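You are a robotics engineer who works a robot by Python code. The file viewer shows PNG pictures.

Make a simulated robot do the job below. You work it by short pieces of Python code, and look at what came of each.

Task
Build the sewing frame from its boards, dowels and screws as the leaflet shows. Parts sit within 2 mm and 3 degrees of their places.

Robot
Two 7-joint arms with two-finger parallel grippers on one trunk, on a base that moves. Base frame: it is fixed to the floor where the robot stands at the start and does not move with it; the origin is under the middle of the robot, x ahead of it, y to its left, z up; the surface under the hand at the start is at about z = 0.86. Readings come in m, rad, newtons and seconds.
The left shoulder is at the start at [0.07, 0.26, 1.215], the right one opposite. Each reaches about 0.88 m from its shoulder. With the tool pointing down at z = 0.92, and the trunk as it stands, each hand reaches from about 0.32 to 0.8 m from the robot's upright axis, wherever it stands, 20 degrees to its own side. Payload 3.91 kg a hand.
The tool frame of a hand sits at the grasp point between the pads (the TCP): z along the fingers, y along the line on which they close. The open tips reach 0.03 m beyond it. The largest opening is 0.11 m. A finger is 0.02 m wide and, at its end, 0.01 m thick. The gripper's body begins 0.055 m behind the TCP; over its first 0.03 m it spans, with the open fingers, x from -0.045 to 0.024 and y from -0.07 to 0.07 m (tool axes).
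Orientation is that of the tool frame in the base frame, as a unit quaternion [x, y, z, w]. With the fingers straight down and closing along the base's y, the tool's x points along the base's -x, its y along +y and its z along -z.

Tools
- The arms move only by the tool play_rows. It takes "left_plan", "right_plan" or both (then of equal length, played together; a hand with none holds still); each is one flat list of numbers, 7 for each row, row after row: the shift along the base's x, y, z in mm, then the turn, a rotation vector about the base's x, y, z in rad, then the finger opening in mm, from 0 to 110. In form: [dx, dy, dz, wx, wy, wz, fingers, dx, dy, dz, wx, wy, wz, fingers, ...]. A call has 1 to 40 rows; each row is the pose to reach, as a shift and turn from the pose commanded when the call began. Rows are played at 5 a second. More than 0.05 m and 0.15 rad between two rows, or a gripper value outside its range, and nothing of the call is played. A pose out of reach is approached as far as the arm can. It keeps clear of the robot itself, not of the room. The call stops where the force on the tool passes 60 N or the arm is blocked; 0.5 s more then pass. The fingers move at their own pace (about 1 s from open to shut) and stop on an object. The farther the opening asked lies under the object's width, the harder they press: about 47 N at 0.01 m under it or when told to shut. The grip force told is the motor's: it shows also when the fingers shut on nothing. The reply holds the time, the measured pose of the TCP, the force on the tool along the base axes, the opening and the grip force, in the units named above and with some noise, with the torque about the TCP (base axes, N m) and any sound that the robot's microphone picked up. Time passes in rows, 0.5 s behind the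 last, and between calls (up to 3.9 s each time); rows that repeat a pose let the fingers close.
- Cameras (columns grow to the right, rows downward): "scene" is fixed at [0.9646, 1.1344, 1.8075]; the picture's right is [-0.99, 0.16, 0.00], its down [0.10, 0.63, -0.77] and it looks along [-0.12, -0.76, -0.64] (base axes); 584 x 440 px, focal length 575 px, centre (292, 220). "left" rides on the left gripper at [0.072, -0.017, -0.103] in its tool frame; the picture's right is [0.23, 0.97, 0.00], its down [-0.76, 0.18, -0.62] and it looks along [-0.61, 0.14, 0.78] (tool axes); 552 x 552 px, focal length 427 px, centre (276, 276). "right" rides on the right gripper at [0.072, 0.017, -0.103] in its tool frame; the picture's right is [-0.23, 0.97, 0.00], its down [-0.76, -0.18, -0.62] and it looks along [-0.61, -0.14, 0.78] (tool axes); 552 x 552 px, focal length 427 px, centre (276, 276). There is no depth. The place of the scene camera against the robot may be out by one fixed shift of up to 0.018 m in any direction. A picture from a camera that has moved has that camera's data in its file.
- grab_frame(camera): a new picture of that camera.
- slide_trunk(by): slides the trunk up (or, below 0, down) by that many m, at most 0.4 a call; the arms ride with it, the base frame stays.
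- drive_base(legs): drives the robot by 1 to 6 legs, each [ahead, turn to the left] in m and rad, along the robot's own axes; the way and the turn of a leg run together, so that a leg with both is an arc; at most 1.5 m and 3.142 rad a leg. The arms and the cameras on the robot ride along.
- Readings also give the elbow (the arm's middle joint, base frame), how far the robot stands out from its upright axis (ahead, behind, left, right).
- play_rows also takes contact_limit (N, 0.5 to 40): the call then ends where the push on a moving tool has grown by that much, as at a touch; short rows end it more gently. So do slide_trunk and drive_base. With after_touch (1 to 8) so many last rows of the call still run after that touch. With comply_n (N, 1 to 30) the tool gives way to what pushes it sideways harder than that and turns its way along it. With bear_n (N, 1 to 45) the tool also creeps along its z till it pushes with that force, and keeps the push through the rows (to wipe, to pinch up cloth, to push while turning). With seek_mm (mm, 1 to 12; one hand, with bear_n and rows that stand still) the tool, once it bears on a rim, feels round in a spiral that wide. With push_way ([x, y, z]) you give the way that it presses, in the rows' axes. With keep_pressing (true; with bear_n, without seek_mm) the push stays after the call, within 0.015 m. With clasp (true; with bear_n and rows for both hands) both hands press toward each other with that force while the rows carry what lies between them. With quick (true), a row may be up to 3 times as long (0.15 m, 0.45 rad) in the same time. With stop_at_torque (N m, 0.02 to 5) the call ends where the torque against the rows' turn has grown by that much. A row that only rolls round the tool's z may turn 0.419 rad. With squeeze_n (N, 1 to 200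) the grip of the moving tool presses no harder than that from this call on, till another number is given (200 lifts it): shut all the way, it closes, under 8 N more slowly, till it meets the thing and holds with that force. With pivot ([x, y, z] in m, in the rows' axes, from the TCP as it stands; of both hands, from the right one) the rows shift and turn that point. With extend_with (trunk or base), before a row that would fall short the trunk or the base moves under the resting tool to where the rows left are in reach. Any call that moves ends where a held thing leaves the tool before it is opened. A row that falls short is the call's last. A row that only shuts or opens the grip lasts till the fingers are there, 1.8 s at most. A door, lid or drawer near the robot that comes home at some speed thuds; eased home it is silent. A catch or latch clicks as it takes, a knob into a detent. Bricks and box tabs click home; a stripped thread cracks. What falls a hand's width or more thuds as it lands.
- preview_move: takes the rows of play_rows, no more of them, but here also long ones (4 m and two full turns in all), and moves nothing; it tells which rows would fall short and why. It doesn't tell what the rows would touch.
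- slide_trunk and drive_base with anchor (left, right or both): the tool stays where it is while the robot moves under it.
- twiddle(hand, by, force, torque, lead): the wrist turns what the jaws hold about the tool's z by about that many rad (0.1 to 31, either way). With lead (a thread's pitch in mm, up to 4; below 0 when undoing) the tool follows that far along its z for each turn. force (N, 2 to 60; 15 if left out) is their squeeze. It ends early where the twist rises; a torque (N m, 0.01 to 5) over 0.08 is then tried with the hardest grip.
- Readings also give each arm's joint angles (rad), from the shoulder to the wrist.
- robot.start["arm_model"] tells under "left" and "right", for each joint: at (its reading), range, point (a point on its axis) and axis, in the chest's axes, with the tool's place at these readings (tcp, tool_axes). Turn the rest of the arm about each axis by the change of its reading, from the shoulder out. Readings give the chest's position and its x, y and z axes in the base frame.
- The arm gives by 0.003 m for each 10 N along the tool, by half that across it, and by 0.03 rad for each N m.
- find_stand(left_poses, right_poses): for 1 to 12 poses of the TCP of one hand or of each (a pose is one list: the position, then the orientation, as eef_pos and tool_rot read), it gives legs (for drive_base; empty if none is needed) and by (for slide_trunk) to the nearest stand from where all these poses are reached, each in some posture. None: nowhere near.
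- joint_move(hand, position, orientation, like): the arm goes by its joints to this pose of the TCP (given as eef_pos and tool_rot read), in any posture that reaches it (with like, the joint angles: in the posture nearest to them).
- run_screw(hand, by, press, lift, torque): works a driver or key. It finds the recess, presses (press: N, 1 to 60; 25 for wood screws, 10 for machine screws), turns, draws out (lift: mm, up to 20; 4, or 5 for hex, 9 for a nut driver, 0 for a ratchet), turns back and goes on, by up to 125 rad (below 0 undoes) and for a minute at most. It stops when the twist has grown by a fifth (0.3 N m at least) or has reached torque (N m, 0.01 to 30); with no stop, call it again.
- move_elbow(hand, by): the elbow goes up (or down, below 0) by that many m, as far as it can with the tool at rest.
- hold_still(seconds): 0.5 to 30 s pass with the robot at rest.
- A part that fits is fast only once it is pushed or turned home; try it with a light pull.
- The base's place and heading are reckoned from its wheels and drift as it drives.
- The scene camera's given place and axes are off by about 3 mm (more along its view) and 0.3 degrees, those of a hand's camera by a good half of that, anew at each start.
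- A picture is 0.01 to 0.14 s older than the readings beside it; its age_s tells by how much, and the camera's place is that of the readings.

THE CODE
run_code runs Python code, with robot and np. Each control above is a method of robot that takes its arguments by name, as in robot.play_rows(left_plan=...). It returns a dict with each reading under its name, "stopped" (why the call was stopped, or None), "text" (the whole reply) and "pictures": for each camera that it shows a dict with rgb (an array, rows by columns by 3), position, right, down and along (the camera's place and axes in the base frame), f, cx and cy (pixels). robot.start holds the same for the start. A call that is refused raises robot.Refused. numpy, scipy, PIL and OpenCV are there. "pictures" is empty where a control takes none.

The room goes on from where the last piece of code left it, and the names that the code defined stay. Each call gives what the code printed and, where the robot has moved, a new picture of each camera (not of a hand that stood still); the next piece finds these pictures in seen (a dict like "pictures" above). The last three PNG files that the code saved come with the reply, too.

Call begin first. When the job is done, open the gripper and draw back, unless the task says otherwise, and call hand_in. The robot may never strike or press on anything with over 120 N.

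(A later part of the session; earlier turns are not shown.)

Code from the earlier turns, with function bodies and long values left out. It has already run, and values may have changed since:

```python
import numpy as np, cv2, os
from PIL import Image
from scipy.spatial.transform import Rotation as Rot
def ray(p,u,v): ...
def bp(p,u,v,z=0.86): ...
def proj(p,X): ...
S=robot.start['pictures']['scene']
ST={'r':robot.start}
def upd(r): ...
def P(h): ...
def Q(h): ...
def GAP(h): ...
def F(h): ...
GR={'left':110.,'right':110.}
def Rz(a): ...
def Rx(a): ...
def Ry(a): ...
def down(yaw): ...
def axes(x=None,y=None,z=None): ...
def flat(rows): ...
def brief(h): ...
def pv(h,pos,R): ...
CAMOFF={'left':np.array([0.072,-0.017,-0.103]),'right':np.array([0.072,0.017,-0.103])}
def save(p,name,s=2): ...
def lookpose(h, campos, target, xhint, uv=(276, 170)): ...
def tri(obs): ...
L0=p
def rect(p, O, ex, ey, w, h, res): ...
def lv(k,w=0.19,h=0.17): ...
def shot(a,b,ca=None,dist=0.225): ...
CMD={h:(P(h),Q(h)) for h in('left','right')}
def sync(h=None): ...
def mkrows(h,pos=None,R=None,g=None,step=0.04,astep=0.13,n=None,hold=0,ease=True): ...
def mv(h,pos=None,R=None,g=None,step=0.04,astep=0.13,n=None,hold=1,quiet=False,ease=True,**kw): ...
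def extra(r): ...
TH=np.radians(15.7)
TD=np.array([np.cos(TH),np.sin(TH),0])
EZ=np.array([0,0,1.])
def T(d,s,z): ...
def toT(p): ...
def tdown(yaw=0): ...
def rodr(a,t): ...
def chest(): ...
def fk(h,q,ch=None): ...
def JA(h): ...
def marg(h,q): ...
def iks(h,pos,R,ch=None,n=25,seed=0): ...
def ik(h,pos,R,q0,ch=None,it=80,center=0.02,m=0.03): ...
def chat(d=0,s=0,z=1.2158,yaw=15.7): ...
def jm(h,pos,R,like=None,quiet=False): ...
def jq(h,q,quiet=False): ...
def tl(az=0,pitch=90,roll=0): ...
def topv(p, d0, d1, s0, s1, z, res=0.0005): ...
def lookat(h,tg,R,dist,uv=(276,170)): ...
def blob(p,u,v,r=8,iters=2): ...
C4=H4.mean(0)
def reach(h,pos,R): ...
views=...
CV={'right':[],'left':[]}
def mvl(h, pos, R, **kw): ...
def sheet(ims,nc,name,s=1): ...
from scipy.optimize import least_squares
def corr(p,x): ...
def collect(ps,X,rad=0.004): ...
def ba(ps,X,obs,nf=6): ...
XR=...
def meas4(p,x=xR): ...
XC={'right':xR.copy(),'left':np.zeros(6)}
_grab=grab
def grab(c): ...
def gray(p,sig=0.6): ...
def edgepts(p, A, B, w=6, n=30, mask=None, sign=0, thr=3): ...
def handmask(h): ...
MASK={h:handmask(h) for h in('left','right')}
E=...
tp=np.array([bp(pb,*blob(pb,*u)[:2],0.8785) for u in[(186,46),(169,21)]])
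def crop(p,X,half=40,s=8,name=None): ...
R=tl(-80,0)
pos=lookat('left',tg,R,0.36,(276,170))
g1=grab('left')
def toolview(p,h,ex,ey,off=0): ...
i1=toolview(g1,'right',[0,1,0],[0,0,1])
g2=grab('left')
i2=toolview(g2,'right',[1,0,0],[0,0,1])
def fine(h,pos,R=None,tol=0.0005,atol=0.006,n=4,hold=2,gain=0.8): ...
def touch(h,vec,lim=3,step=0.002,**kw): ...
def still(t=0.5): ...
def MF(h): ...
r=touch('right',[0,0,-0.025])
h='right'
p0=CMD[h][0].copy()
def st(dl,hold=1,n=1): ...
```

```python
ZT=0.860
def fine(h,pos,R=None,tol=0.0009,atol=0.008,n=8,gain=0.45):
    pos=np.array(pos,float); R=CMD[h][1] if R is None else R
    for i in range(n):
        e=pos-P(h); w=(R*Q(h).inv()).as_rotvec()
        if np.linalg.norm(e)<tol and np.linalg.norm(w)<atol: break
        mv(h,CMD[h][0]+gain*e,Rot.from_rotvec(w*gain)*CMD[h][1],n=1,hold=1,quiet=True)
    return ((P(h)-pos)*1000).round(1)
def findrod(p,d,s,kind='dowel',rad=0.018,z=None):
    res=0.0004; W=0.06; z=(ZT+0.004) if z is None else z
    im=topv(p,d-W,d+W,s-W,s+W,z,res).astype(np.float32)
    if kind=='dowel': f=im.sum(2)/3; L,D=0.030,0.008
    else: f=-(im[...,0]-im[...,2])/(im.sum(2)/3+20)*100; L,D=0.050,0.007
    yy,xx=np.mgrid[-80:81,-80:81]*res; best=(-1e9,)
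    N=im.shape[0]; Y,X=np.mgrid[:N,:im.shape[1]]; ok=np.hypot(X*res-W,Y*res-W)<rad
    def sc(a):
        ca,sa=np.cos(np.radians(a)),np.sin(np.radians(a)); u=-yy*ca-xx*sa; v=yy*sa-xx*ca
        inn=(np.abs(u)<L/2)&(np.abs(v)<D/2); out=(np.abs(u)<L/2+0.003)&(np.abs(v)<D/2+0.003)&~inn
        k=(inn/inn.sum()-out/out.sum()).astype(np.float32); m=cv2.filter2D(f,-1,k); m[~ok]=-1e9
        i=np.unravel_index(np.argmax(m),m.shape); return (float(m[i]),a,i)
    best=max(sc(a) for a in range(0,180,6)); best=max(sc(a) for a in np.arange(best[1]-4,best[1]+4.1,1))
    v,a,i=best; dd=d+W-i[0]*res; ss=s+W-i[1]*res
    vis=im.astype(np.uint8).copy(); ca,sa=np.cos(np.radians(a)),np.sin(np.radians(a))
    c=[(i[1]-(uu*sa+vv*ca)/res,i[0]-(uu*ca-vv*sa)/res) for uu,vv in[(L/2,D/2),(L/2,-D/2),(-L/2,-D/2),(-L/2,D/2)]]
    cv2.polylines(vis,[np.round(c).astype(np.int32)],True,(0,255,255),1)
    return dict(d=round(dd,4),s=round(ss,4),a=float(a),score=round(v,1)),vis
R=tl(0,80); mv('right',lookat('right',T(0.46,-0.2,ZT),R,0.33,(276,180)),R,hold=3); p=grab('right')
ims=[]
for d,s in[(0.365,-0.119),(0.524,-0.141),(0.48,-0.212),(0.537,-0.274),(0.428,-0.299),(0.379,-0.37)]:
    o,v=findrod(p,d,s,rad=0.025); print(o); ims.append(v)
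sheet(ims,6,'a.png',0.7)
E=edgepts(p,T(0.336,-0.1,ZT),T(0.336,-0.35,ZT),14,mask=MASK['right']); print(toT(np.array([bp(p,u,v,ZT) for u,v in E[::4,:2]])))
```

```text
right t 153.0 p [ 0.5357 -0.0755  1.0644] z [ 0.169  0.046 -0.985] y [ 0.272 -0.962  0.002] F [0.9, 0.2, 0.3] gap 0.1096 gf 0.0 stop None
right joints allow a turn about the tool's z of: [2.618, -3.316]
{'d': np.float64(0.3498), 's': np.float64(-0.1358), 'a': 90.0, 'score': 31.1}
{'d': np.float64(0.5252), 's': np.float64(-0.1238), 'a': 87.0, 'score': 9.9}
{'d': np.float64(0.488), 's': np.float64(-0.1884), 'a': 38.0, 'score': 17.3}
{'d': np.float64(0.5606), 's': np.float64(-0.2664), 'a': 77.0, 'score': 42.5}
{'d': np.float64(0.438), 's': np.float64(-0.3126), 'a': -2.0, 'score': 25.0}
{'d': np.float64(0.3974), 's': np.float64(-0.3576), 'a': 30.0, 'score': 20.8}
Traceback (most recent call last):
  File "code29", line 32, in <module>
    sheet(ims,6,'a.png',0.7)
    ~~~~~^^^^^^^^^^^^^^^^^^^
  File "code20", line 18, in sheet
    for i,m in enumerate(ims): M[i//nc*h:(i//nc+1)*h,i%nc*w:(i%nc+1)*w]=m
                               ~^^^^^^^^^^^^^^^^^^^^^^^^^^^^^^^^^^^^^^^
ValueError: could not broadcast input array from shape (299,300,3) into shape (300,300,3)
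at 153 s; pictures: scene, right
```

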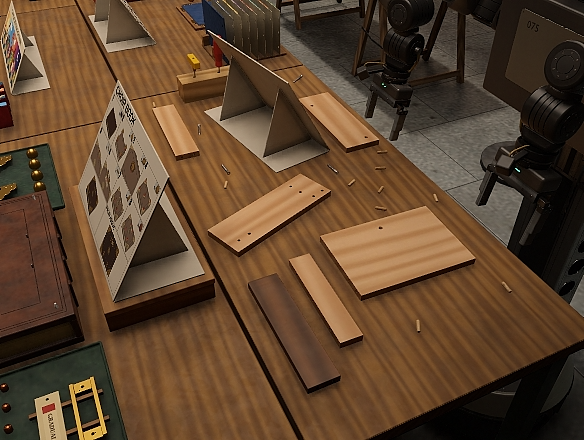

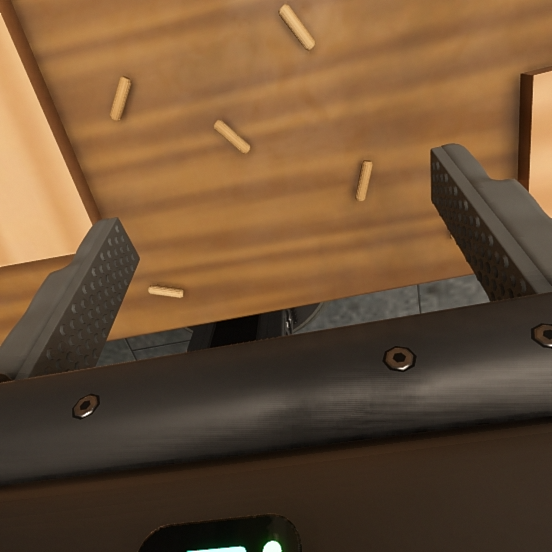

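```python
def rect(p,O,ex,ey,w,h,res):
    xs=np.arange(int(round(w/res)))*res; ys=np.arange(int(round(h/res)))*res
    X=O[None,None]+xs[None,:,None]*ex+ys[:,None,None]*ey
    uv=proj(p,X).astype(np.float32)
    return cv2.remap(p['rgb'],uv[...,0]-0.5,uv[...,1]-0.5,cv2.INTER_CUBIC)
ims=[];DW=[]
for uv in[(166,292),(121,98),(232,137),(297,27),(365,180)]:
    x=toT(bp(p,*uv,0.864)); o,v=findrod(p,x[0],x[1],rad=0.008); print(o); ims.append(v); DW.append(o)
E=edgepts(p,bp(p,135,334,ZT),bp(p,460,276,ZT),5,mask=MASK['right']); print(toT(np.array([bp(p,u,v,ZT) for u,v in E[::6,:2]])))
sp=np.array([(1307,592),(1142,625),(1143,568),(1055,547),(1141,505),(966,572),(941,589),(901,576),(872,559),(748,701),(716,721)])/3+1/6
X3=np.array([T(o['d'],o['s'],0.864) for o in DW]+list(XR)+list(tp))
s=least_squares(lambda x:np.r_[(proj(corr(S,x),X3)-sp).ravel(),x[:3]/0.012*0.4,x[3:]/0.005*0.4],np.zeros(6),x_scale=0.001)
print(s.x,np.abs(s.fun[:-6]).max()); XC['scene']=s.x; SC=corr(S,s.x)
def grab(c):
    p=_grab(c); q=corr(p,XC[c]); q['raw']=p; return q
def grid(im,d1,s1,res,step=0.1):
    im=im.copy(); H,W=im.shape[:2]
    for d in np.arange(0,1.3,step):
        y=int(round((d1-d)/res))
        if 0<=y<H: cv2.line(im,(0,y),(12,y),(0,255,255),1); cv2.putText(im,'%.2f'%d,(14,y+4),0,0.4,(0,255,255),1)
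        for s_ in np.arange(-1.2,0.8,step): cv2.circle(im,(int(round((s1-s_)/res)),y),1,(0,255,255),-1)
    for s_ in np.arange(-1.2,0.8,step):
        x=int(round((s1-s_)/res))
        if 0<=x<W: cv2.line(im,(x,0),(x,12),(0,255,255),1); cv2.putText(im,'%.2f'%s_,(x-15,24),0,0.4,(0,255,255),1)
    return im
Image.fromarray(grid(topv(SC,0.25,1.05,-1.1,0.45,0.868,0.001),1.05,0.45,0.001)).save('b.png')
sheet(ims,5,'a.png',0.6)
```

```text
{'d': np.float64(0.3854), 's': np.float64(-0.0859), 'a': 70.0, 'score': 66.4}
{'d': np.float64(0.542), 's': np.float64(-0.1098), 'a': 140.0, 'score': 39.7}
{'d': np.float64(0.4996), 's': np.float64(-0.1797), 'a': 36.0, 'score': 42.7}
{'d': np.float64(0.5577), 's': np.float64(-0.2396), 'a': 27.0, 'score': 46.2}
{'d': np.float64(0.4458), 's': np.float64(-0.2684), 'a': 160.0, 'score': 36.5}
[[ 0.3435 -0.0559  0.86  ]
 [ 0.3433 -0.1102  0.86  ]
 [ 0.3436 -0.1646  0.86  ]
 [ 0.3446 -0.2191  0.86  ]
 [ 0.3441 -0.2734  0.86  ]]
[ 0.0057  0.0166 -0.0085 -0.0028 -0.004  -0.0013] 0.7415583176521636
at 153 s; pictures: b.png, a.png
```

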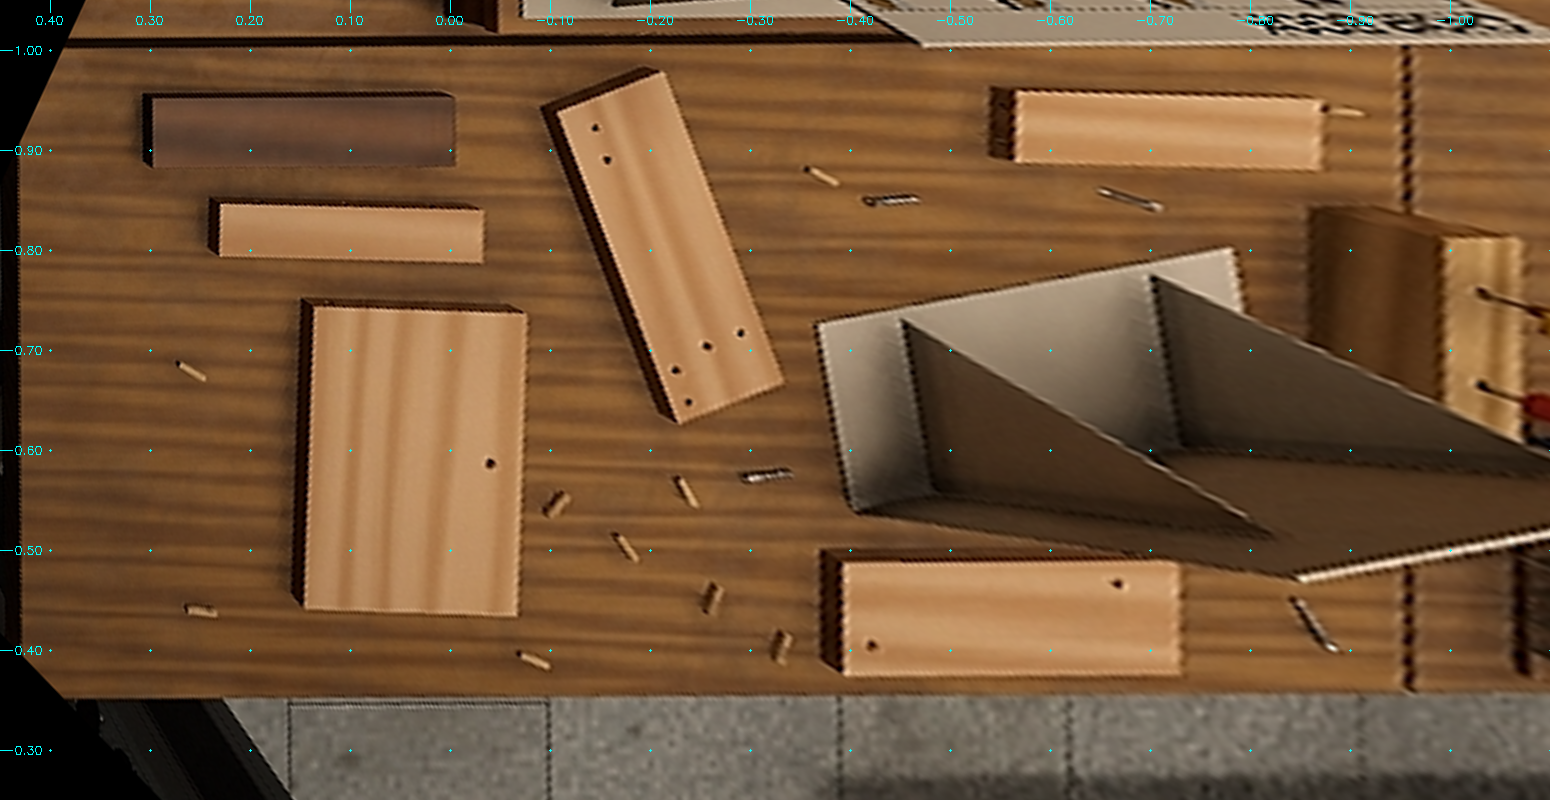

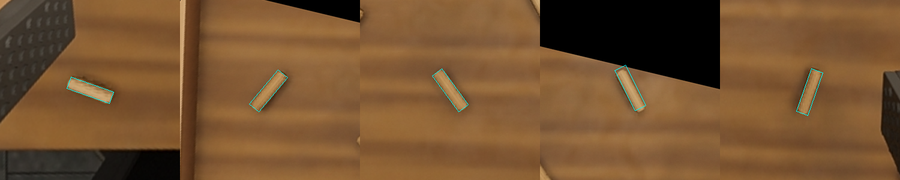

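```python
print(toT(bp(SC,523,165,0.0)),toT(bp(SC,481,160,0.0)),toT(bp(SC,386,100,0.0)),toT(bp(SC,460,80,0.0)))
mv('right',T(0.5,-0.25,1.15),tl(0,75),quiet=True)
r=upd(robot.slide_trunk(by=0.12)); sync()
mvl('right',T(0.40,-0.55,1.3),tl(-80,25),hold=2)
```

```text
[-1.0078 -0.9933  0.    ] [-0.8303 -1.1295  0.    ] [-0.7197 -1.9433  0.    ] [-1.3312 -1.9724  0.    ]
right t 157.7 p [ 0.5475 -0.1088  1.2708] z [ 0.255  0.056 -0.965] y [ 0.258 -0.966  0.012] F [0.3, -0.3, 0.2] gap 0.1096 gf 0.1 stop None
!! off by [ 0.0136  0.3124 -0.0292] 1.591 right hand out of reach, approached as far as the arm can: row 1 (row 1: joint 3, 4 at its end (1 is at the shoulder); short by 0.006 m and 0.035 rad) | right joints allow a turn about the tool's z of: [2.793, -3.142]
at 158 s; pictures: scene, right, left
```

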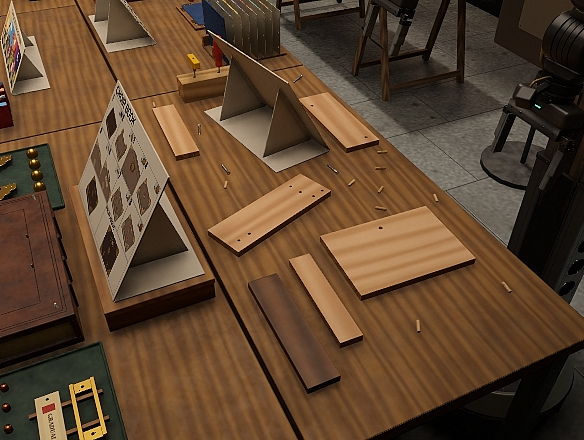

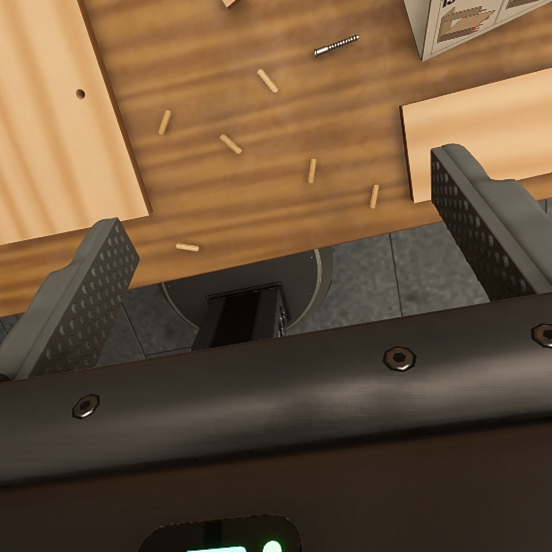

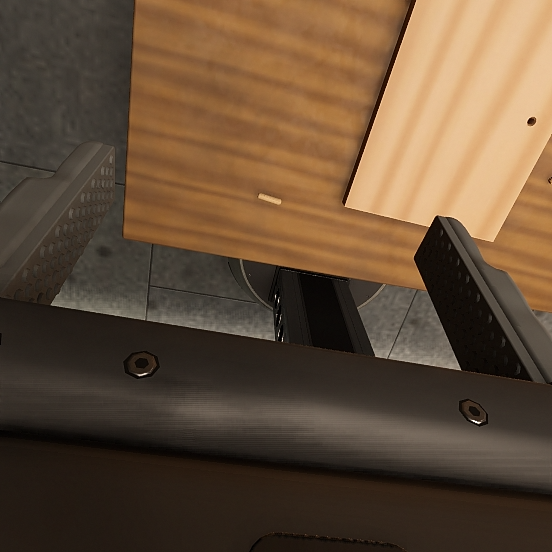

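```python
def basepose():
    x,y,a=ST['r']['robot x, y, heading']; t=toT([x,y,0]); return t[0],t[1],a-TH
def drive(legs,**kw):
    r=upd(robot.drive_base(legs=[[float(a),float(b)] for a,b in legs],**kw)); sync()
    if r['stopped'] or extra(r): print('drive:',r['stopped'],extra(r))
    return r
def wrap(a): return (a+np.pi)%(2*np.pi)-np.pi
def gobase(d,s,hd=0.,dl=0.0):
    d0,s0,a0=basepose()
    if abs(s-s0)>0.03:
        if d0>dl+0.01: drive([[dl-d0,0]])
        d0,s0,a0=basepose(); sg=np.sign(s-s0)
        drive([[0,wrap(sg*np.pi/2-a0)]]); d0,s0,a0=basepose()
        drive([[abs(s-s0),wrap(sg*np.pi/2-a0)]]); d0,s0,a0=basepose()
        drive([[0,wrap(-a0)]]); d0,s0,a0=basepose()
    drive([[d-d0,wrap(hd-a0)]]); print('base',np.round(basepose(),4))
def trunk(z):
    dz=z-ST['r']['chest position'][2]; up_=ST['r']['trunk travel left (down, up)'][1]
    r=upd(robot.slide_trunk(by=float(min(dz,up_-0.003)))); sync()
    if r['stopped']: print(r['stopped'])
mv('right',T(0.62,-0.27,1.3),tl(0,70),quiet=True); mv('left',T(0.62,0.27,1.3),tl(0,70),quiet=True)
gobase(0.14,-0.56)
mv('right',T(0.78,-0.84,1.32),tl(0,50),hold=3); mv('left',T(0.80,-0.42,1.32),tl(0,50),hold=3)
```

```text
base [ 0.1443 -0.5499  0.006 ]
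right t 178.0 p [ 0.9781 -0.5973  1.3202] z [ 0.616  0.179 -0.767] y [ 0.275 -0.961 -0.003] F [-0.9, 0.1, 0.2] gap 0.1096 gf 0.1 stop None
right joints allow a turn about the tool's z of: [3.491, -2.618]
left t 180.5 p [ 0.8857 -0.1901  1.3202] z [ 0.618  0.171 -0.767] y [ 0.271 -0.963  0.003] F [0.1, 0.8, -0.2] gap 0.1099 gf 0.0 stop None
left joints allow a turn about the tool's z of: [2.967, -3.316]
at 181 s; pictures: scene, right, left
```

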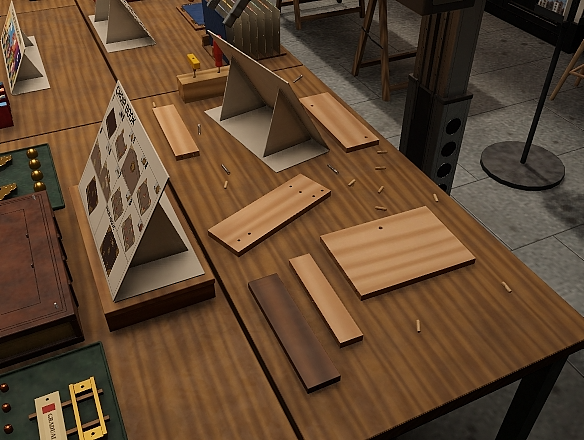

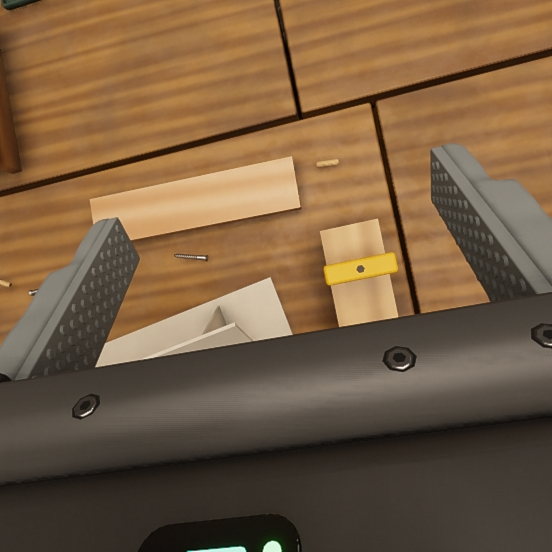

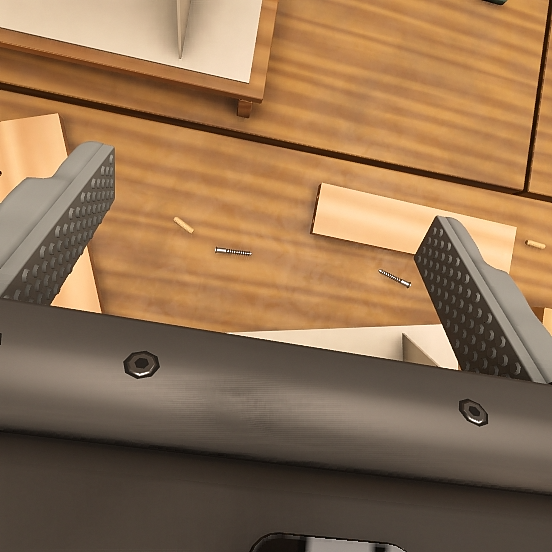

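```python
k1=grab('right'); f1=grab('left')
mv('right',T(0.62,-0.90,1.25),tl(0,55),hold=3); k2=grab('right')
mv('right',T(0.56,-0.92,1.16),tl(0,75),hold=3); k3=grab('right')
Image.fromarray(k2['rgb'][:380]).resize((1104,760),Image.LANCZOS).save('a.png')
```

```text
right t 182.6 p [ 0.8418 -0.6962  1.2502] z [ 0.554  0.157 -0.818] y [ 0.276 -0.961  0.002] F [-0.5, 0.6, 0.1] gap 0.1096 gf 0.1 stop None
right joints allow a turn about the tool's z of: [3.142, -2.793]
right t 184.3 p [ 0.7888 -0.7356  1.1611] z [ 0.251  0.068 -0.966] y [ 0.266 -0.964  0.001] F [-0.4, 0.4, 0.9] gap 0.1096 gf 0.0 stop None
right joints allow a turn about the tool's z of: [3.316, -2.618]
at 184 s; pictures: scene, right, a.png
```

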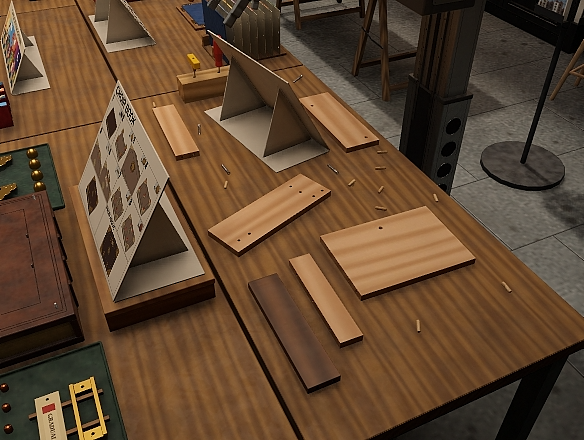

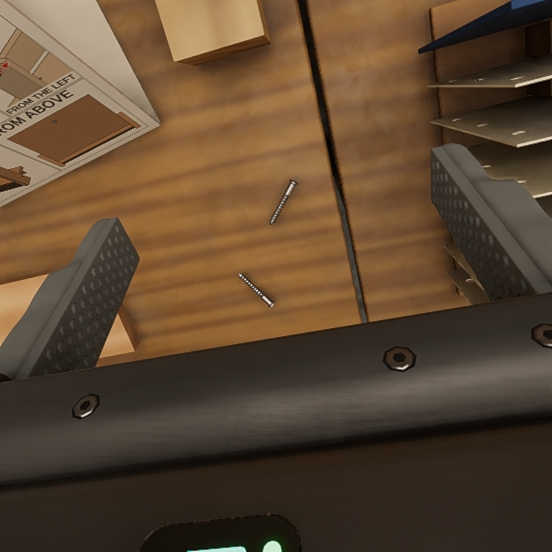

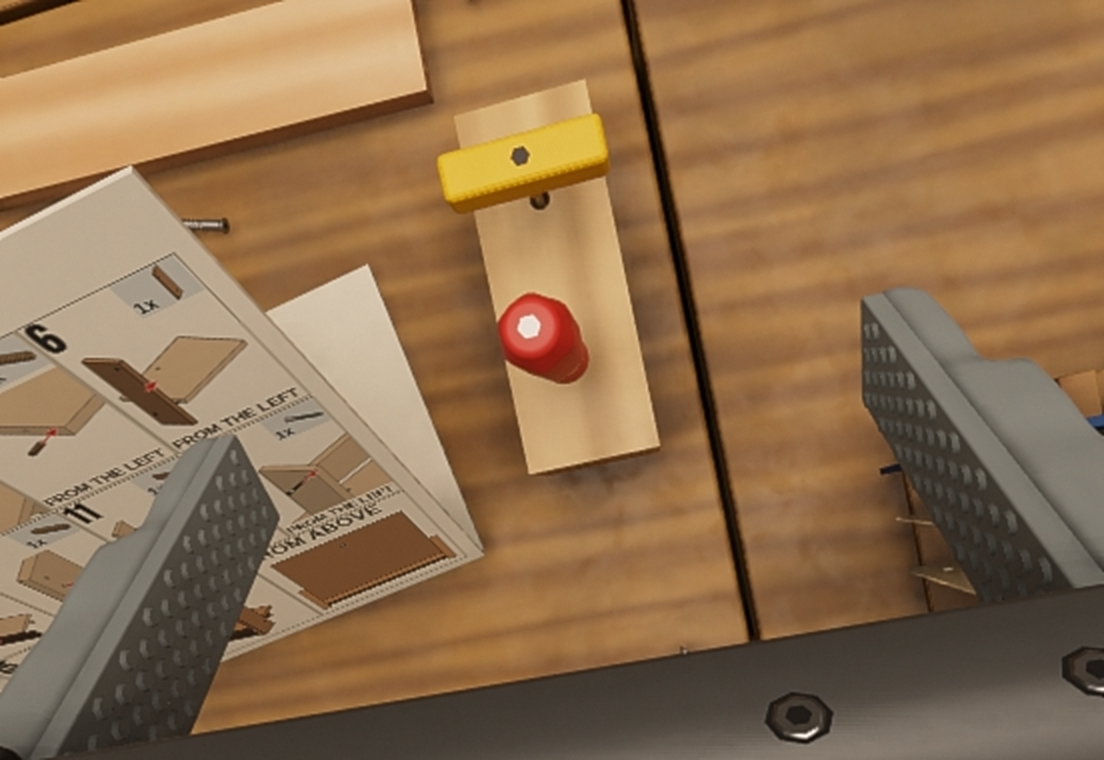

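```python
def pt(obs):
    X,e=tri(obs); return toT(X).round(4),e
print('blk far L',pt([(k1,320,231),(k2,454/2,117/2)])); print('blk far R',pt([(k1,378,219),(k2,585/2,80/2)]))
print('blk near L',pt([(k3,172,59),(k2,529/2,474/2)])); print('blk near R',pt([(k3,266,33),(k2,660/2,449/2)]))
print('T top',pt([(k1,360.5,269),(k2,520/2,156/2)]))
print('red top',pt([(k2,528/2,327/2),(L0,33,289)]))
print('T hole',toT(bp(k2,540/2,200/2,0.925)))
print('T ends',toT(bp(k1,324,275,1.01)),toT(bp(k1,397,262,1.01)))
print('bar',[toT(bp(k1,*u,0.878)).round(4) for u in[(90,199),(292,156),(300,207)]])
print('dowel',toT(bp(k1,328,162,0.864)),toT(bp(f1,184,225,0.864)))
print('screws',toT(bp(k1,191,257,0.864)),toT(bp(f1,234,251,0.864)),toT(bp(k3,283,202,0.864)),toT(bp(k3,256,290,0.864)))
print('sideB',toT(bp(k3,104,268,0.878)),toT(bp(k3,128,348,0.878)),'seam',toT(bp(k3,330,160,ZT)),toT(bp(k1,374,102,ZT)))
print('leaflet',pt([(k2,132/2,166/2),(f1,404,333)]),toT(bp(k3,159,123,ZT)),toT(bp(k1,271,278,ZT)))
print('rack',toT(bp(k3,431,10,ZT+0.01)),toT(bp(k3,418,51,1.05)),toT(bp(k3,428,86,1.05)))
sc_=grab('scene'); Image.fromarray(sc_['rgb'][20:120,165:245]).resize((640,800),Image.LANCZOS).save('a.png')
```

```text
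blk far L (array([ 0.8318, -0.8457,  0.9285]), [0.34, 0.34])
blk far R (array([ 0.8321, -0.9157,  0.9306]), [0.43, 0.43])
blk near L (array([ 0.6425, -0.8526,  0.945 ]), [1.17, 1.17])
blk near R (array([ 0.6424, -0.9212,  0.9427]), [1.86, 1.86])
T top (array([ 0.7768, -0.882 ,  0.9968]), [0.61, 0.61])
red top (array([ 0.6858, -0.888 ,  1.0621]), [9.01, 9.01])
T hole [ 0.7814 -0.8819  0.925 ]
T ends [ 0.7771 -0.8436  1.01  ] [ 0.7768 -0.9173  1.01  ]
bar [array([ 0.9487, -0.526 ,  0.878 ]), array([ 0.9444, -0.8254,  0.878 ]), array([ 0.8745, -0.8235,  0.878 ])]
dowel [ 0.9295 -0.8713  0.864 ] [ 0.8556 -0.3538  0.864 ]
screws [ 0.8387 -0.6564  0.864 ] [ 0.8338 -0.4253  0.864 ] [ 0.5055 -0.8994  0.864 ] [ 0.4163 -0.8485  0.864 ]
sideB [ 0.4805 -0.6996  0.878 ] [ 0.3806 -0.6876  0.878 ] seam [ 0.5347 -0.9524  0.86  ] [ 0.9968 -0.9463  0.86  ]
leaflet (array([ 0.8009, -0.6641,  0.9523]), [38.91, 38.91]) [ 0.6044 -0.8009  0.86  ] [ 0.7882 -0.7645  0.86  ]
rack [ 0.6357 -1.0534  0.87  ] [ 0.6071 -0.9972  1.05  ] [ 0.5907 -1.0004  1.05  ]
at 184 s; pictures: a.png
```

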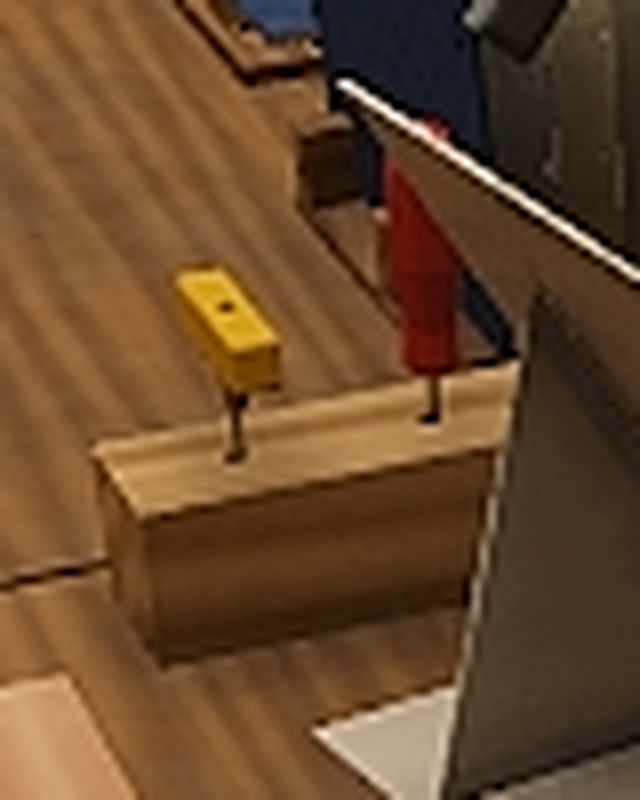

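```python
def tippos(tip,R,zt=0.03): return np.array(tip)-R.apply([0,0,zt])
R=tl(0,50); pos=tippos(T(0.612,-0.888,0.905),R)
for z in (1.41,1.3,1.22):
    ch=(np.r_[chest()[0][:2],z],chest()[1]); q,e=ik('right',pos,R,JA('right'),ch); print(z,q.round(2),round(e,4),toT(fk('right',q,ch)[2][3:6]).round(2).tolist())
```

```text
1.41 [ 0.68  1.04 -1.64  1.99  0.13 -0.95 -1.64] 0.0 [[0.35, -1.12, 1.24], [0.44, -0.95, 1.11], [0.47, -0.89, 1.07]]
1.3 [ 0.98  1.15 -1.58  2.27 -0.57 -1.05 -1.06] 0.0 [[0.37, -1.14, 1.2], [0.47, -0.95, 1.12], [0.47, -0.89, 1.07]]
1.22 [ 1.58  1.07 -1.96  2.44 -1.06 -0.95 -0.39] 0.0 [[0.42, -1.13, 1.21], [0.49, -0.91, 1.15], [0.47, -0.89, 1.07]]
at 184 s; pictures: none, as the robot has not moved
```

```python
mv('right',T(0.72,-0.89,1.25),tl(0,55),quiet=True)
drive([[-0.14,0]]); print(basepose())
trunk(1.36)
q,e=ik('right',pos,R,JA('right')); print(q.round(2),round(e,4),toT(fk('right',q)[2][3:6]).round(2).tolist())
mv('right',pos+T(-0.03,0,0.1),R,g=0,hold=3); print(toT(ST['r']['right_elbow']))
```

```text
(np.float64(0.005715187302662588), np.float64(-0.5550546519344699), np.float64(-0.002016692563109712))
[ 1.03  0.91 -1.6   1.73 -0.43 -0.77 -1.24] 0.0 [[0.3, -1.09, 1.23], [0.45, -0.94, 1.13], [0.47, -0.89, 1.07]]
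right t 191.8 p [ 0.7822 -0.7041  1.0271] z [ 0.621  0.175 -0.764] y [ 0.27  -0.963 -0.   ] F [-0.6, 0.7, -1.0] gap 0.0 gf 35.9 stop None
right joints allow a turn about the tool's z of: [3.84, -2.269]
[ 0.3223 -1.0967  1.3545]
at 192 s; pictures: scene, right, left
```

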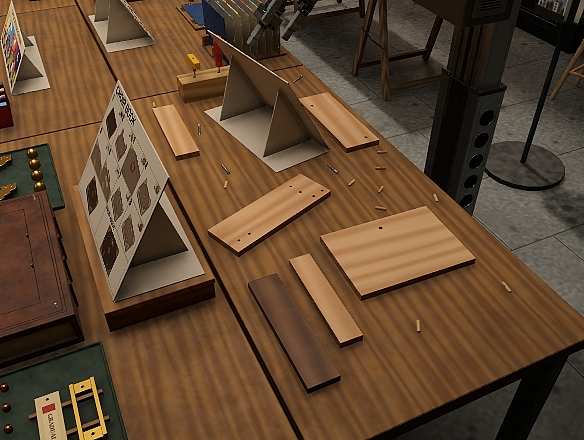

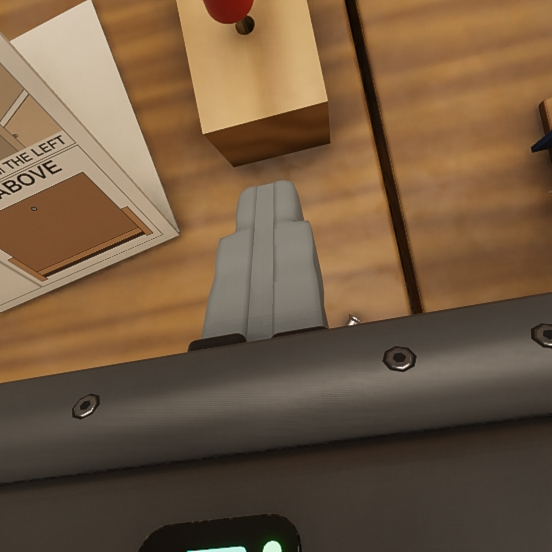

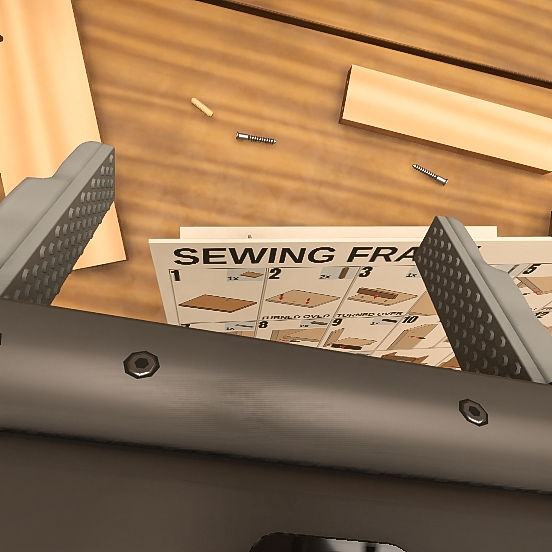

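```python
k4=grab('right'); e0=toT(bp(k4,234,166,ZT)); e1=toT(bp(k4,330,142,ZT)); print(e0,e1,toT(bp(k4,202,134,0.93)))
dn=(e0[0]+e1[0])/2; sm=(e0[1]+e1[1])/2
mv('right',tippos(T(dn-0.022,sm,0.895),R),hold=2); print(toT(ST['r']['right_elbow']))
r=touch('right',TD*0.022,lim=7); print(toT(P('right')+Q('right').apply([0,0,0.03])),toT(F('right')))
mv('right',pos+T(-0.03,0,0.1),R,hold=3)
k5=grab('right'); print(proj(k5,T(*e0)),proj(k5,T(*e1)))
```

```text
[ 0.6442 -0.8488  0.86  ] [ 0.6454 -0.9184  0.86  ] [ 0.6438 -0.8482  0.93  ]
right t 193.5 p [ 0.8198 -0.6879  0.9204] z [ 0.621  0.175 -0.764] y [ 0.27  -0.963 -0.   ] F [0.1, 0.5, -0.9] gap 0.0 gf 36.1 stop None
right joints allow a turn about the tool's z of: [6.283, -2.269]
[ 0.3515 -1.0626  1.2789]
right t 196.2 p [ 0.8397 -0.683   0.9175] z [ 0.617  0.175 -0.767] y [ 0.274 -0.962  0.   ] F [-3.1, -0.9, -0.3] gap 0.0 gf 35.8 stop None
right joints allow a turn about the tool's z of: [6.283, -2.269]
[ 0.6428 -0.8847  0.8945] [-3.2279 -0.0276 -0.3   ]
right t 198.0 p [ 0.7823 -0.7024  1.0286] z [ 0.62   0.177 -0.764] y [ 0.273 -0.962 -0.002] F [0.6, -0.7, -1.4] gap 0.0 gf 35.9 stop None
right joints allow a turn about the tool's z of: [3.84, -2.269]
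[235.6174 168.2702] [331.3735 144.3093]
at 198 s; pictures: scene
```

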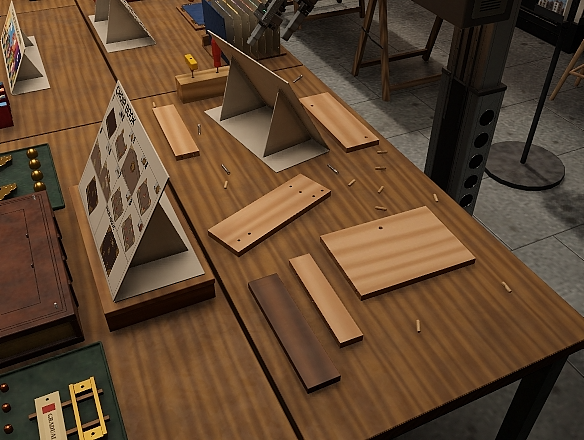

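```python
BLOCK0=dict(scene=S,d=0.644,s=-0.884)
mv('right',T(0.58,-0.87,1.25),tl(0,65),g=110,quiet=True)
mv('left',T(0.62,-0.22,1.25),tl(0,65),quiet=True)
drive([[0.09,0]]); trunk(1.32)
mv('left',lookat('left',C4+T(0,0.028,0),tl(0,65),0.3),tl(0,65),hold=3)
p=grab('left')
Hn=XR+T(-0.007,0.028,0)
print(proj(p,Hn))
```

```text
left t 207.2 p [ 0.6952 -0.0121  1.0517] z [ 0.408  0.114 -0.906] y [ 0.272 -0.962  0.002] F [-0.6, -0.6, 0.4] gap 0.1099 gf 0.1 stop None
left joints allow a turn about the tool's z of: [2.443, -3.665]
[[245.7527 233.6141]
 [236.7748 184.5189]
 [287.814  158.873 ]
 [339.564  150.236 ]]
at 207 s; pictures: scene, right, left
```

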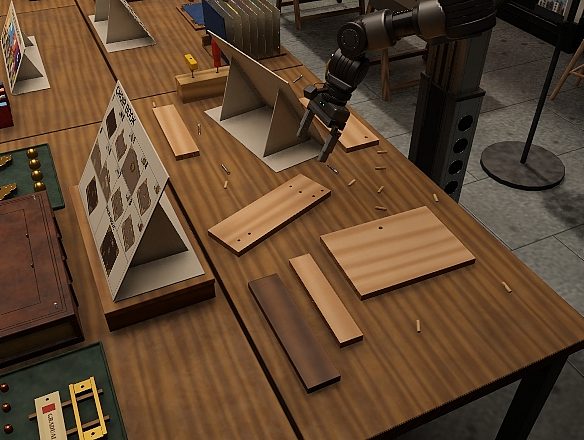

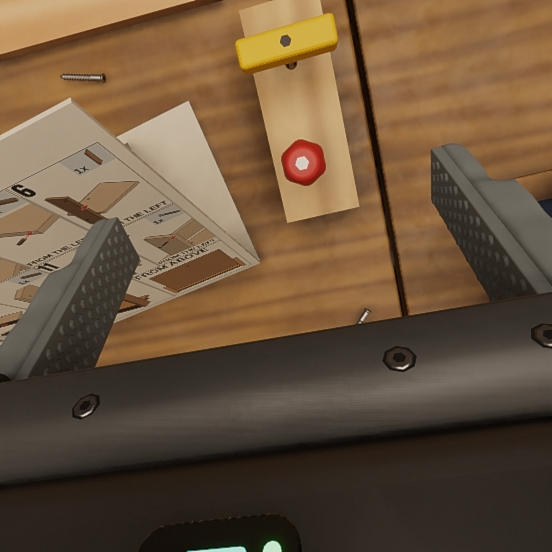

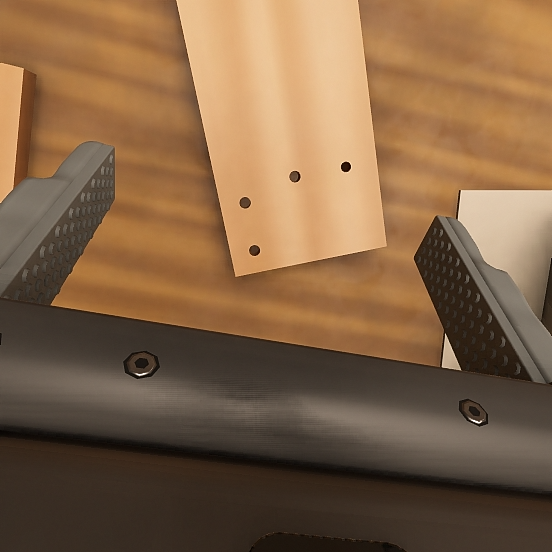

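```python
Hn=np.array([bp(p,*blob(p,*u)[:2],0.878) for u in[(255,250),(245,203),(295,177),(346,167)]]); print(toT(Hn-XR))
Cn=Hn.mean(0)
viewsL=[(az,pt_,-ro,d,(552-uv[0],uv[1])) for az,pt_,ro,d,uv in views]+[(0,50,0,0.19,(276,150)),(0,60,-30,0.34,(200,60))]
viewsL=viewsL[:12]+[(0,75,50,0.19,(276,130))]+viewsL[12:]
for az,pt_,ro,d,uv in viewsL:
    R=tl(az,pt_,ro); pos=lookat('left',Cn,R,d,uv)
    if not reach('left',pos,R): print('skip',ro); continue
    mvl('left',pos,R,hold=5,quiet=True); CV['left'].append(_grab('left'))
mv('left',T(0.6,-0.2,1.12),tl(0,80),quiet=True)
obsL=collect(CV['left'],Hn)
xL,XL,r=ba(CV['left'],Hn,obsL,6); print(toT(XL))
print([np.array([r[k] for k,o in enumerate(obsL) if o[0]==i]).mean(0).round(1).tolist() for i in range(len(CV['left']))])
XC['left']=xL
```

```text
[[-0.0177  0.0196 -0.0006]
 [-0.018   0.02   -0.0005]
 [-0.0174  0.0206 -0.0004]
 [-0.0168  0.0208 -0.0003]]
n 49 rms0 1.3388556854503304 rms 1.082306567711383 
x [-1.1006 -0.0686  0.2363  1.6268  3.5431  1.8844] 
sd [0.5941 0.8672 0.9074 2.7539 2.5567 2.7371]
[[ 0.6378 -0.2063  0.8784]
 [ 0.6693 -0.1936  0.8786]
 [ 0.6934 -0.2236  0.8786]
 [ 0.7069 -0.2569  0.8786]]
code39:13: RuntimeWarning: Mean of empty slice.
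  print([np.array([r[k] for k,o in enumerate(obsL) if o[0]==i]).mean(0).round(1).tolist() for i in range(len(CV['left']))])
numpy/_core/_methods.py:144: RuntimeWarning: invalid value encountered in scalar divide
  ret = ret.dtype.type(ret / rcount)
[[-1.2, -1.5], [-0.4, 0.7], [0.8, -1.1], [-1.6, 0.9], [0.4, 0.5], [0.8, -0.5], [0.1, 0.2], [-0.0, 0.1], [-0.1, 0.3], [0.1, 0.4], [-0.5, -0.5], [-0.0, 0.2], [0.6, -0.5], nan, [8.1, -0.8]]
at 251 s; pictures: scene, left
```

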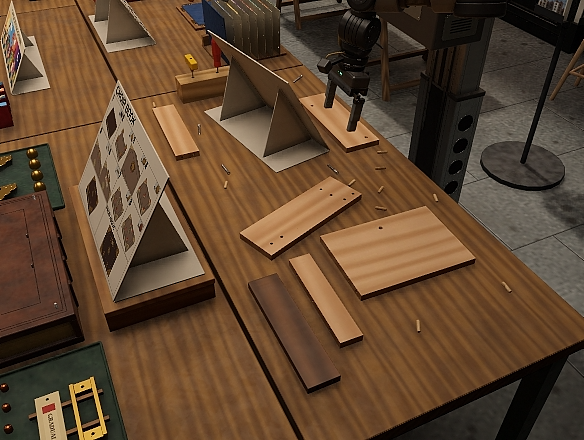

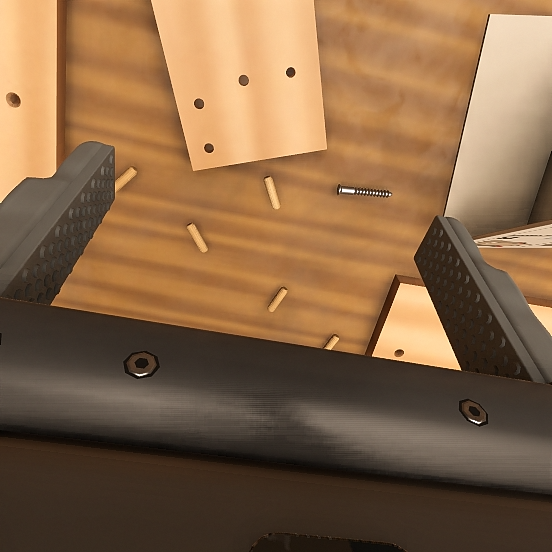

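```python
def handpts(h,pos,R,gap):
    g=gap/2; pts=[]
    for sx in(-1,1):
        for sy in(-1,1):
            pts+=[[sx*0.01,sy*g,0.03],[sx*0.01,sy*(g+0.0105),0.03],[sx*0.024,sy*0.057,-0.055],[sx*0.024,sy*0.057,-0.11],[sx*0.02,sy*(g+0.015),-0.045]]
    cy=CAMOFF[h][1]
    for sy in(-1,1):
        pts+=[[-0.045,sy*0.018,-0.055],[-0.045,sy*0.018,-0.1],[0.083,cy+sy*0.025,-0.095],[0.095,cy+sy*0.025,-0.118],[0.075,cy+sy*0.025,-0.137]]
    for a in np.arange(0,6.28,0.785): pts+=[[0.046*np.cos(a),0.046*np.sin(a),-0.19]]
    return np.array(pos)+R.apply(np.array(pts))
for v in viewsL[-4:]:
    R=tl(*v[:3]); print(v,handpts('left',lookat('left',Cn,R,v[3],v[4]),R,0.11)[:,2].min().round(3))
xL,XL,r=ba(CV['left'][:13],Hn,collect(CV['left'][:13],Hn),6); XC['left']=xL
_mv=mv
def mv(h,pos=None,R=None,g=None,floor=0.888,**kw):
    p0,R0=CMD[h]; p1=p0 if pos is None else np.array(pos,float); R1=R0 if R is None else R
    w=(R1*R0.inv()).as_rotvec(); gp=max(GAP(h),(GR[h] if g is None else g)/1000)
    def low(f):
        X=handpts(h,p0+(p1-p0)*f,Rot.from_rotvec(w*f)*R0,gp); on=toT(X)[:,0]>EDGE-0.008
        return X[on,2].min() if on.any() else 9
    z0=low(0); zs=min(low(f) for f in np.linspace(0.1,1,10))
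    assert zs>=min(floor,z0-0.0015),('hand too low',round(zs,4),floor)
    return _mv(h,pos,R,g,**kw)
EDGE=0.33
def fine(h,pos,R=None,tol=0.0009,atol=0.008,n=8,gain=0.45):
    pos=np.array(pos,float); R=CMD[h][1] if R is None else R
    for i in range(n):
        e=pos-P(h); w=(R*Q(h).inv()).as_rotvec()
        if np.linalg.norm(e)<tol and np.linalg.norm(w)<atol: break
        _mv(h,CMD[h][0]+gain*e,Rot.from_rotvec(w*gain)*CMD[h][1],n=1,hold=1,quiet=True)
    return ((P(h)-pos)*1000).round(1)
def touch(h,vec,lim=3,step=0.002,**kw):
    vec=np.array(vec,float); n=int(np.ceil(np.linalg.norm(vec)/step))
    return _mv(h,CMD[h][0]+vec,n=n,hold=0,ease=False,contact_limit=lim,**kw)
mv('left',T(0.56,-0.17,1.2),tl(0,72),hold=3); p=grab('left')
Image.fromarray(grid(topv(p,0.3,0.8,-0.45,0.05,0.866,0.0006),0.8,0.05,0.0006,0.05)).save('a.png')
```

```text
(0, 80, 70, 0.33, (422, 80)) 1.051
(0, 75, 50, 0.19, (276, 130)) 0.906
(0, 50, 0, 0.19, (276, 150)) 0.903
(0, 60, -30, 0.34, (200, 60)) 1.043
n 48 rms0 1.005472531713546 rms 0.7083007863527911 
x [-1.0528 -0.0988  0.1528  1.301   3.4756  1.3196] 
sd [0.3853 0.5618 0.5871 1.7854 1.6569 1.7895]
left t 253.1 p [ 0.5842 -0.0136  1.1989] z [ 0.298  0.081 -0.951] y [ 0.268 -0.963  0.002] F [-0.1, -0.1, -0.3] gap 0.1099 gf 0.1 stop None
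left joints allow a turn about the tool's z of: [2.618, -3.316]
at 253 s; pictures: scene, left, a.png
```

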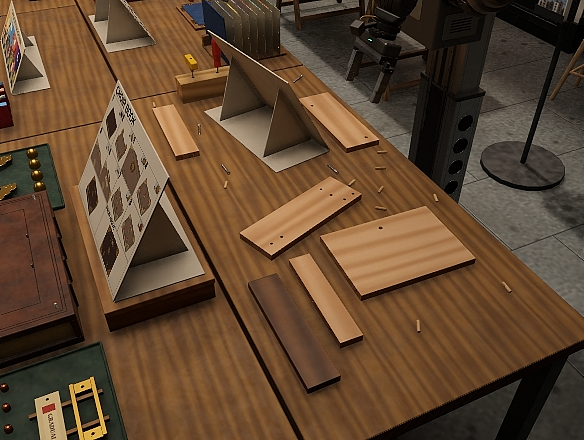

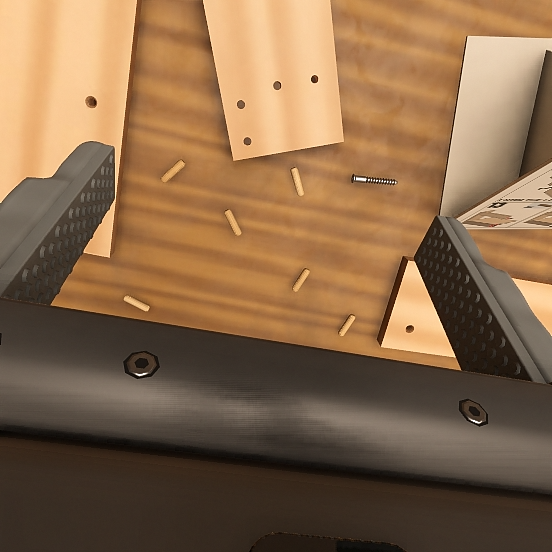

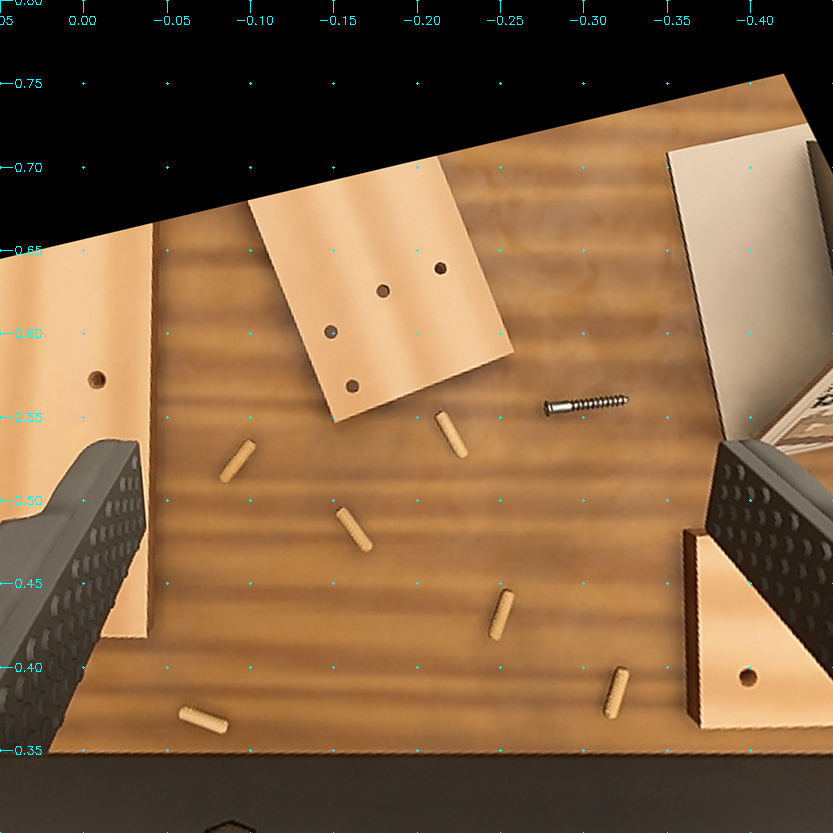

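```python
vs=viewsL[-4:]
for a_,b_ in zip(vs[:-1],vs[1:]):
    Ra,Rb=tl(*a_[:3]),tl(*b_[:3]); pa,pb_=lookat('left',Cn,Ra,a_[3],a_[4]),lookat('left',Cn,Rb,b_[3],b_[4]); w=(Rb*Ra.inv()).as_rotvec()
    print(toT(pa),toT(pb_),[handpts('left',pa+(pb_-pa)*f,Rot.from_rotvec(w*f)*Ra,0.11)[:,2].min().round(3) for f in np.linspace(0,1,6)])
for q in CV['left'][-4:]: print(toT(q['tp']),toT(q['position']))
sheet([q['rgb'][:380] for q in CV['left'][-4:]],4,'a.png',0.5)
```

```text
[ 0.7234 -0.1676  1.0921] [ 0.6494 -0.2137  0.9493] [np.float64(1.051), np.float64(1.022), np.float64(0.993), np.float64(0.964), np.float64(0.935), np.float64(0.906)]
[ 0.6494 -0.2137  0.9493] [ 0.6279 -0.2203  0.9324] [np.float64(0.906), np.float64(0.902), np.float64(0.9), np.float64(0.9), np.float64(0.901), np.float64(0.903)]
[ 0.6279 -0.2203  0.9324] [ 0.5915 -0.2625  1.0896] [np.float64(0.903), np.float64(0.93), np.float64(0.958), np.float64(0.986), np.float64(1.014), np.float64(1.043)]
[ 0.7227 -0.1677  1.0907] [ 0.7455 -0.2297  1.1988]
[ 0.6484 -0.2158  0.9471] [ 0.678  -0.2593  1.0631]
[ 0.6267 -0.2203  0.9314] [ 0.6159 -0.2024  1.0568]
[ 0.5898 -0.2602  1.0879] [ 0.5842 -0.21    1.2033]
at 253 s; pictures: a.png
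```

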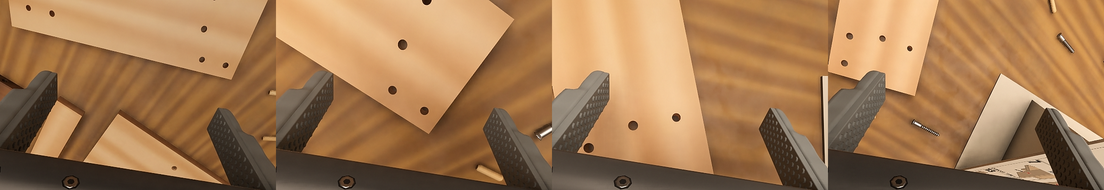

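```python
a_,b_=viewsL[-3],viewsL[-2]
Ra,Rb=tl(*a_[:3]),tl(*b_[:3]); pa,pb_=lookat('left',Cn,Ra,a_[3],a_[4])+EZ*0.1,lookat('left',Cn,Rb,b_[3],b_[4])+EZ*0.1
trunk(1.42)
for k in(2,4,6,10):
    mvl('left',pa,Ra,hold=3,quiet=True)
    if k==2: print(JA('left'),ST['r']['chest position'])
    rows=mkrows('left',pb_,Rb)[:k]; t0=ST['r']['t']
    r=upd(robot.play_rows(left_plan=flat(rows)))
    tp_=pa+np.array(rows[-1][:3])/1000; tR=Rot.from_rotvec(rows[-1][3:6])*Ra
    print(k,len(rows),round(r['t']-t0,1),(toT(P('left')-tp_)*1000).round(1),round((Q('left')*tR.inv()).magnitude(),3),JA('left'),r['chest position'][2],handpts('left',P('left'),Q('left'),0.11)[:,2].min().round(4),extra(r)[:150])
    CMD['left']=(tp_,tR)
```

```text
[ 1.658  0.74  -2.164  1.745 -0.883 -0.241 -1.487] [0.2418, -0.5038, 1.4218]
2 2 0.9 [2.1 0.9 3.4] 0.008 [ 1.637  0.777 -2.143  1.792 -0.85  -0.318 -1.393] 1.4218 1.0062 left joints allow a turn about the tool's z of: [1.745, -4.538]
4 4 1.4 [ 0.1 -0.9  2.9] 0.006 [ 1.573  0.85  -2.098  1.873 -0.759 -0.466 -1.237] 1.4218 1.0029 left joints allow a turn about the tool's z of: [1.92, -4.363]
6 6 1.7 [ 0.8 -1.6  3.3] 0.009 [ 1.494  0.899 -2.058  1.936 -0.663 -0.637 -1.094] 1.4242 1.0026 left joints allow a turn about the tool's z of: [1.92, -4.189]
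10 10 2.5 [-1.2  0.3  2.7] 0.008 [ 1.405  0.934 -2.065  2.014 -0.459 -0.885 -0.915] 1.4212 1.0052 left joints allow a turn about the tool's z of: [2.269, -4.189]
at 269 s; pictures: scene, right, left
```

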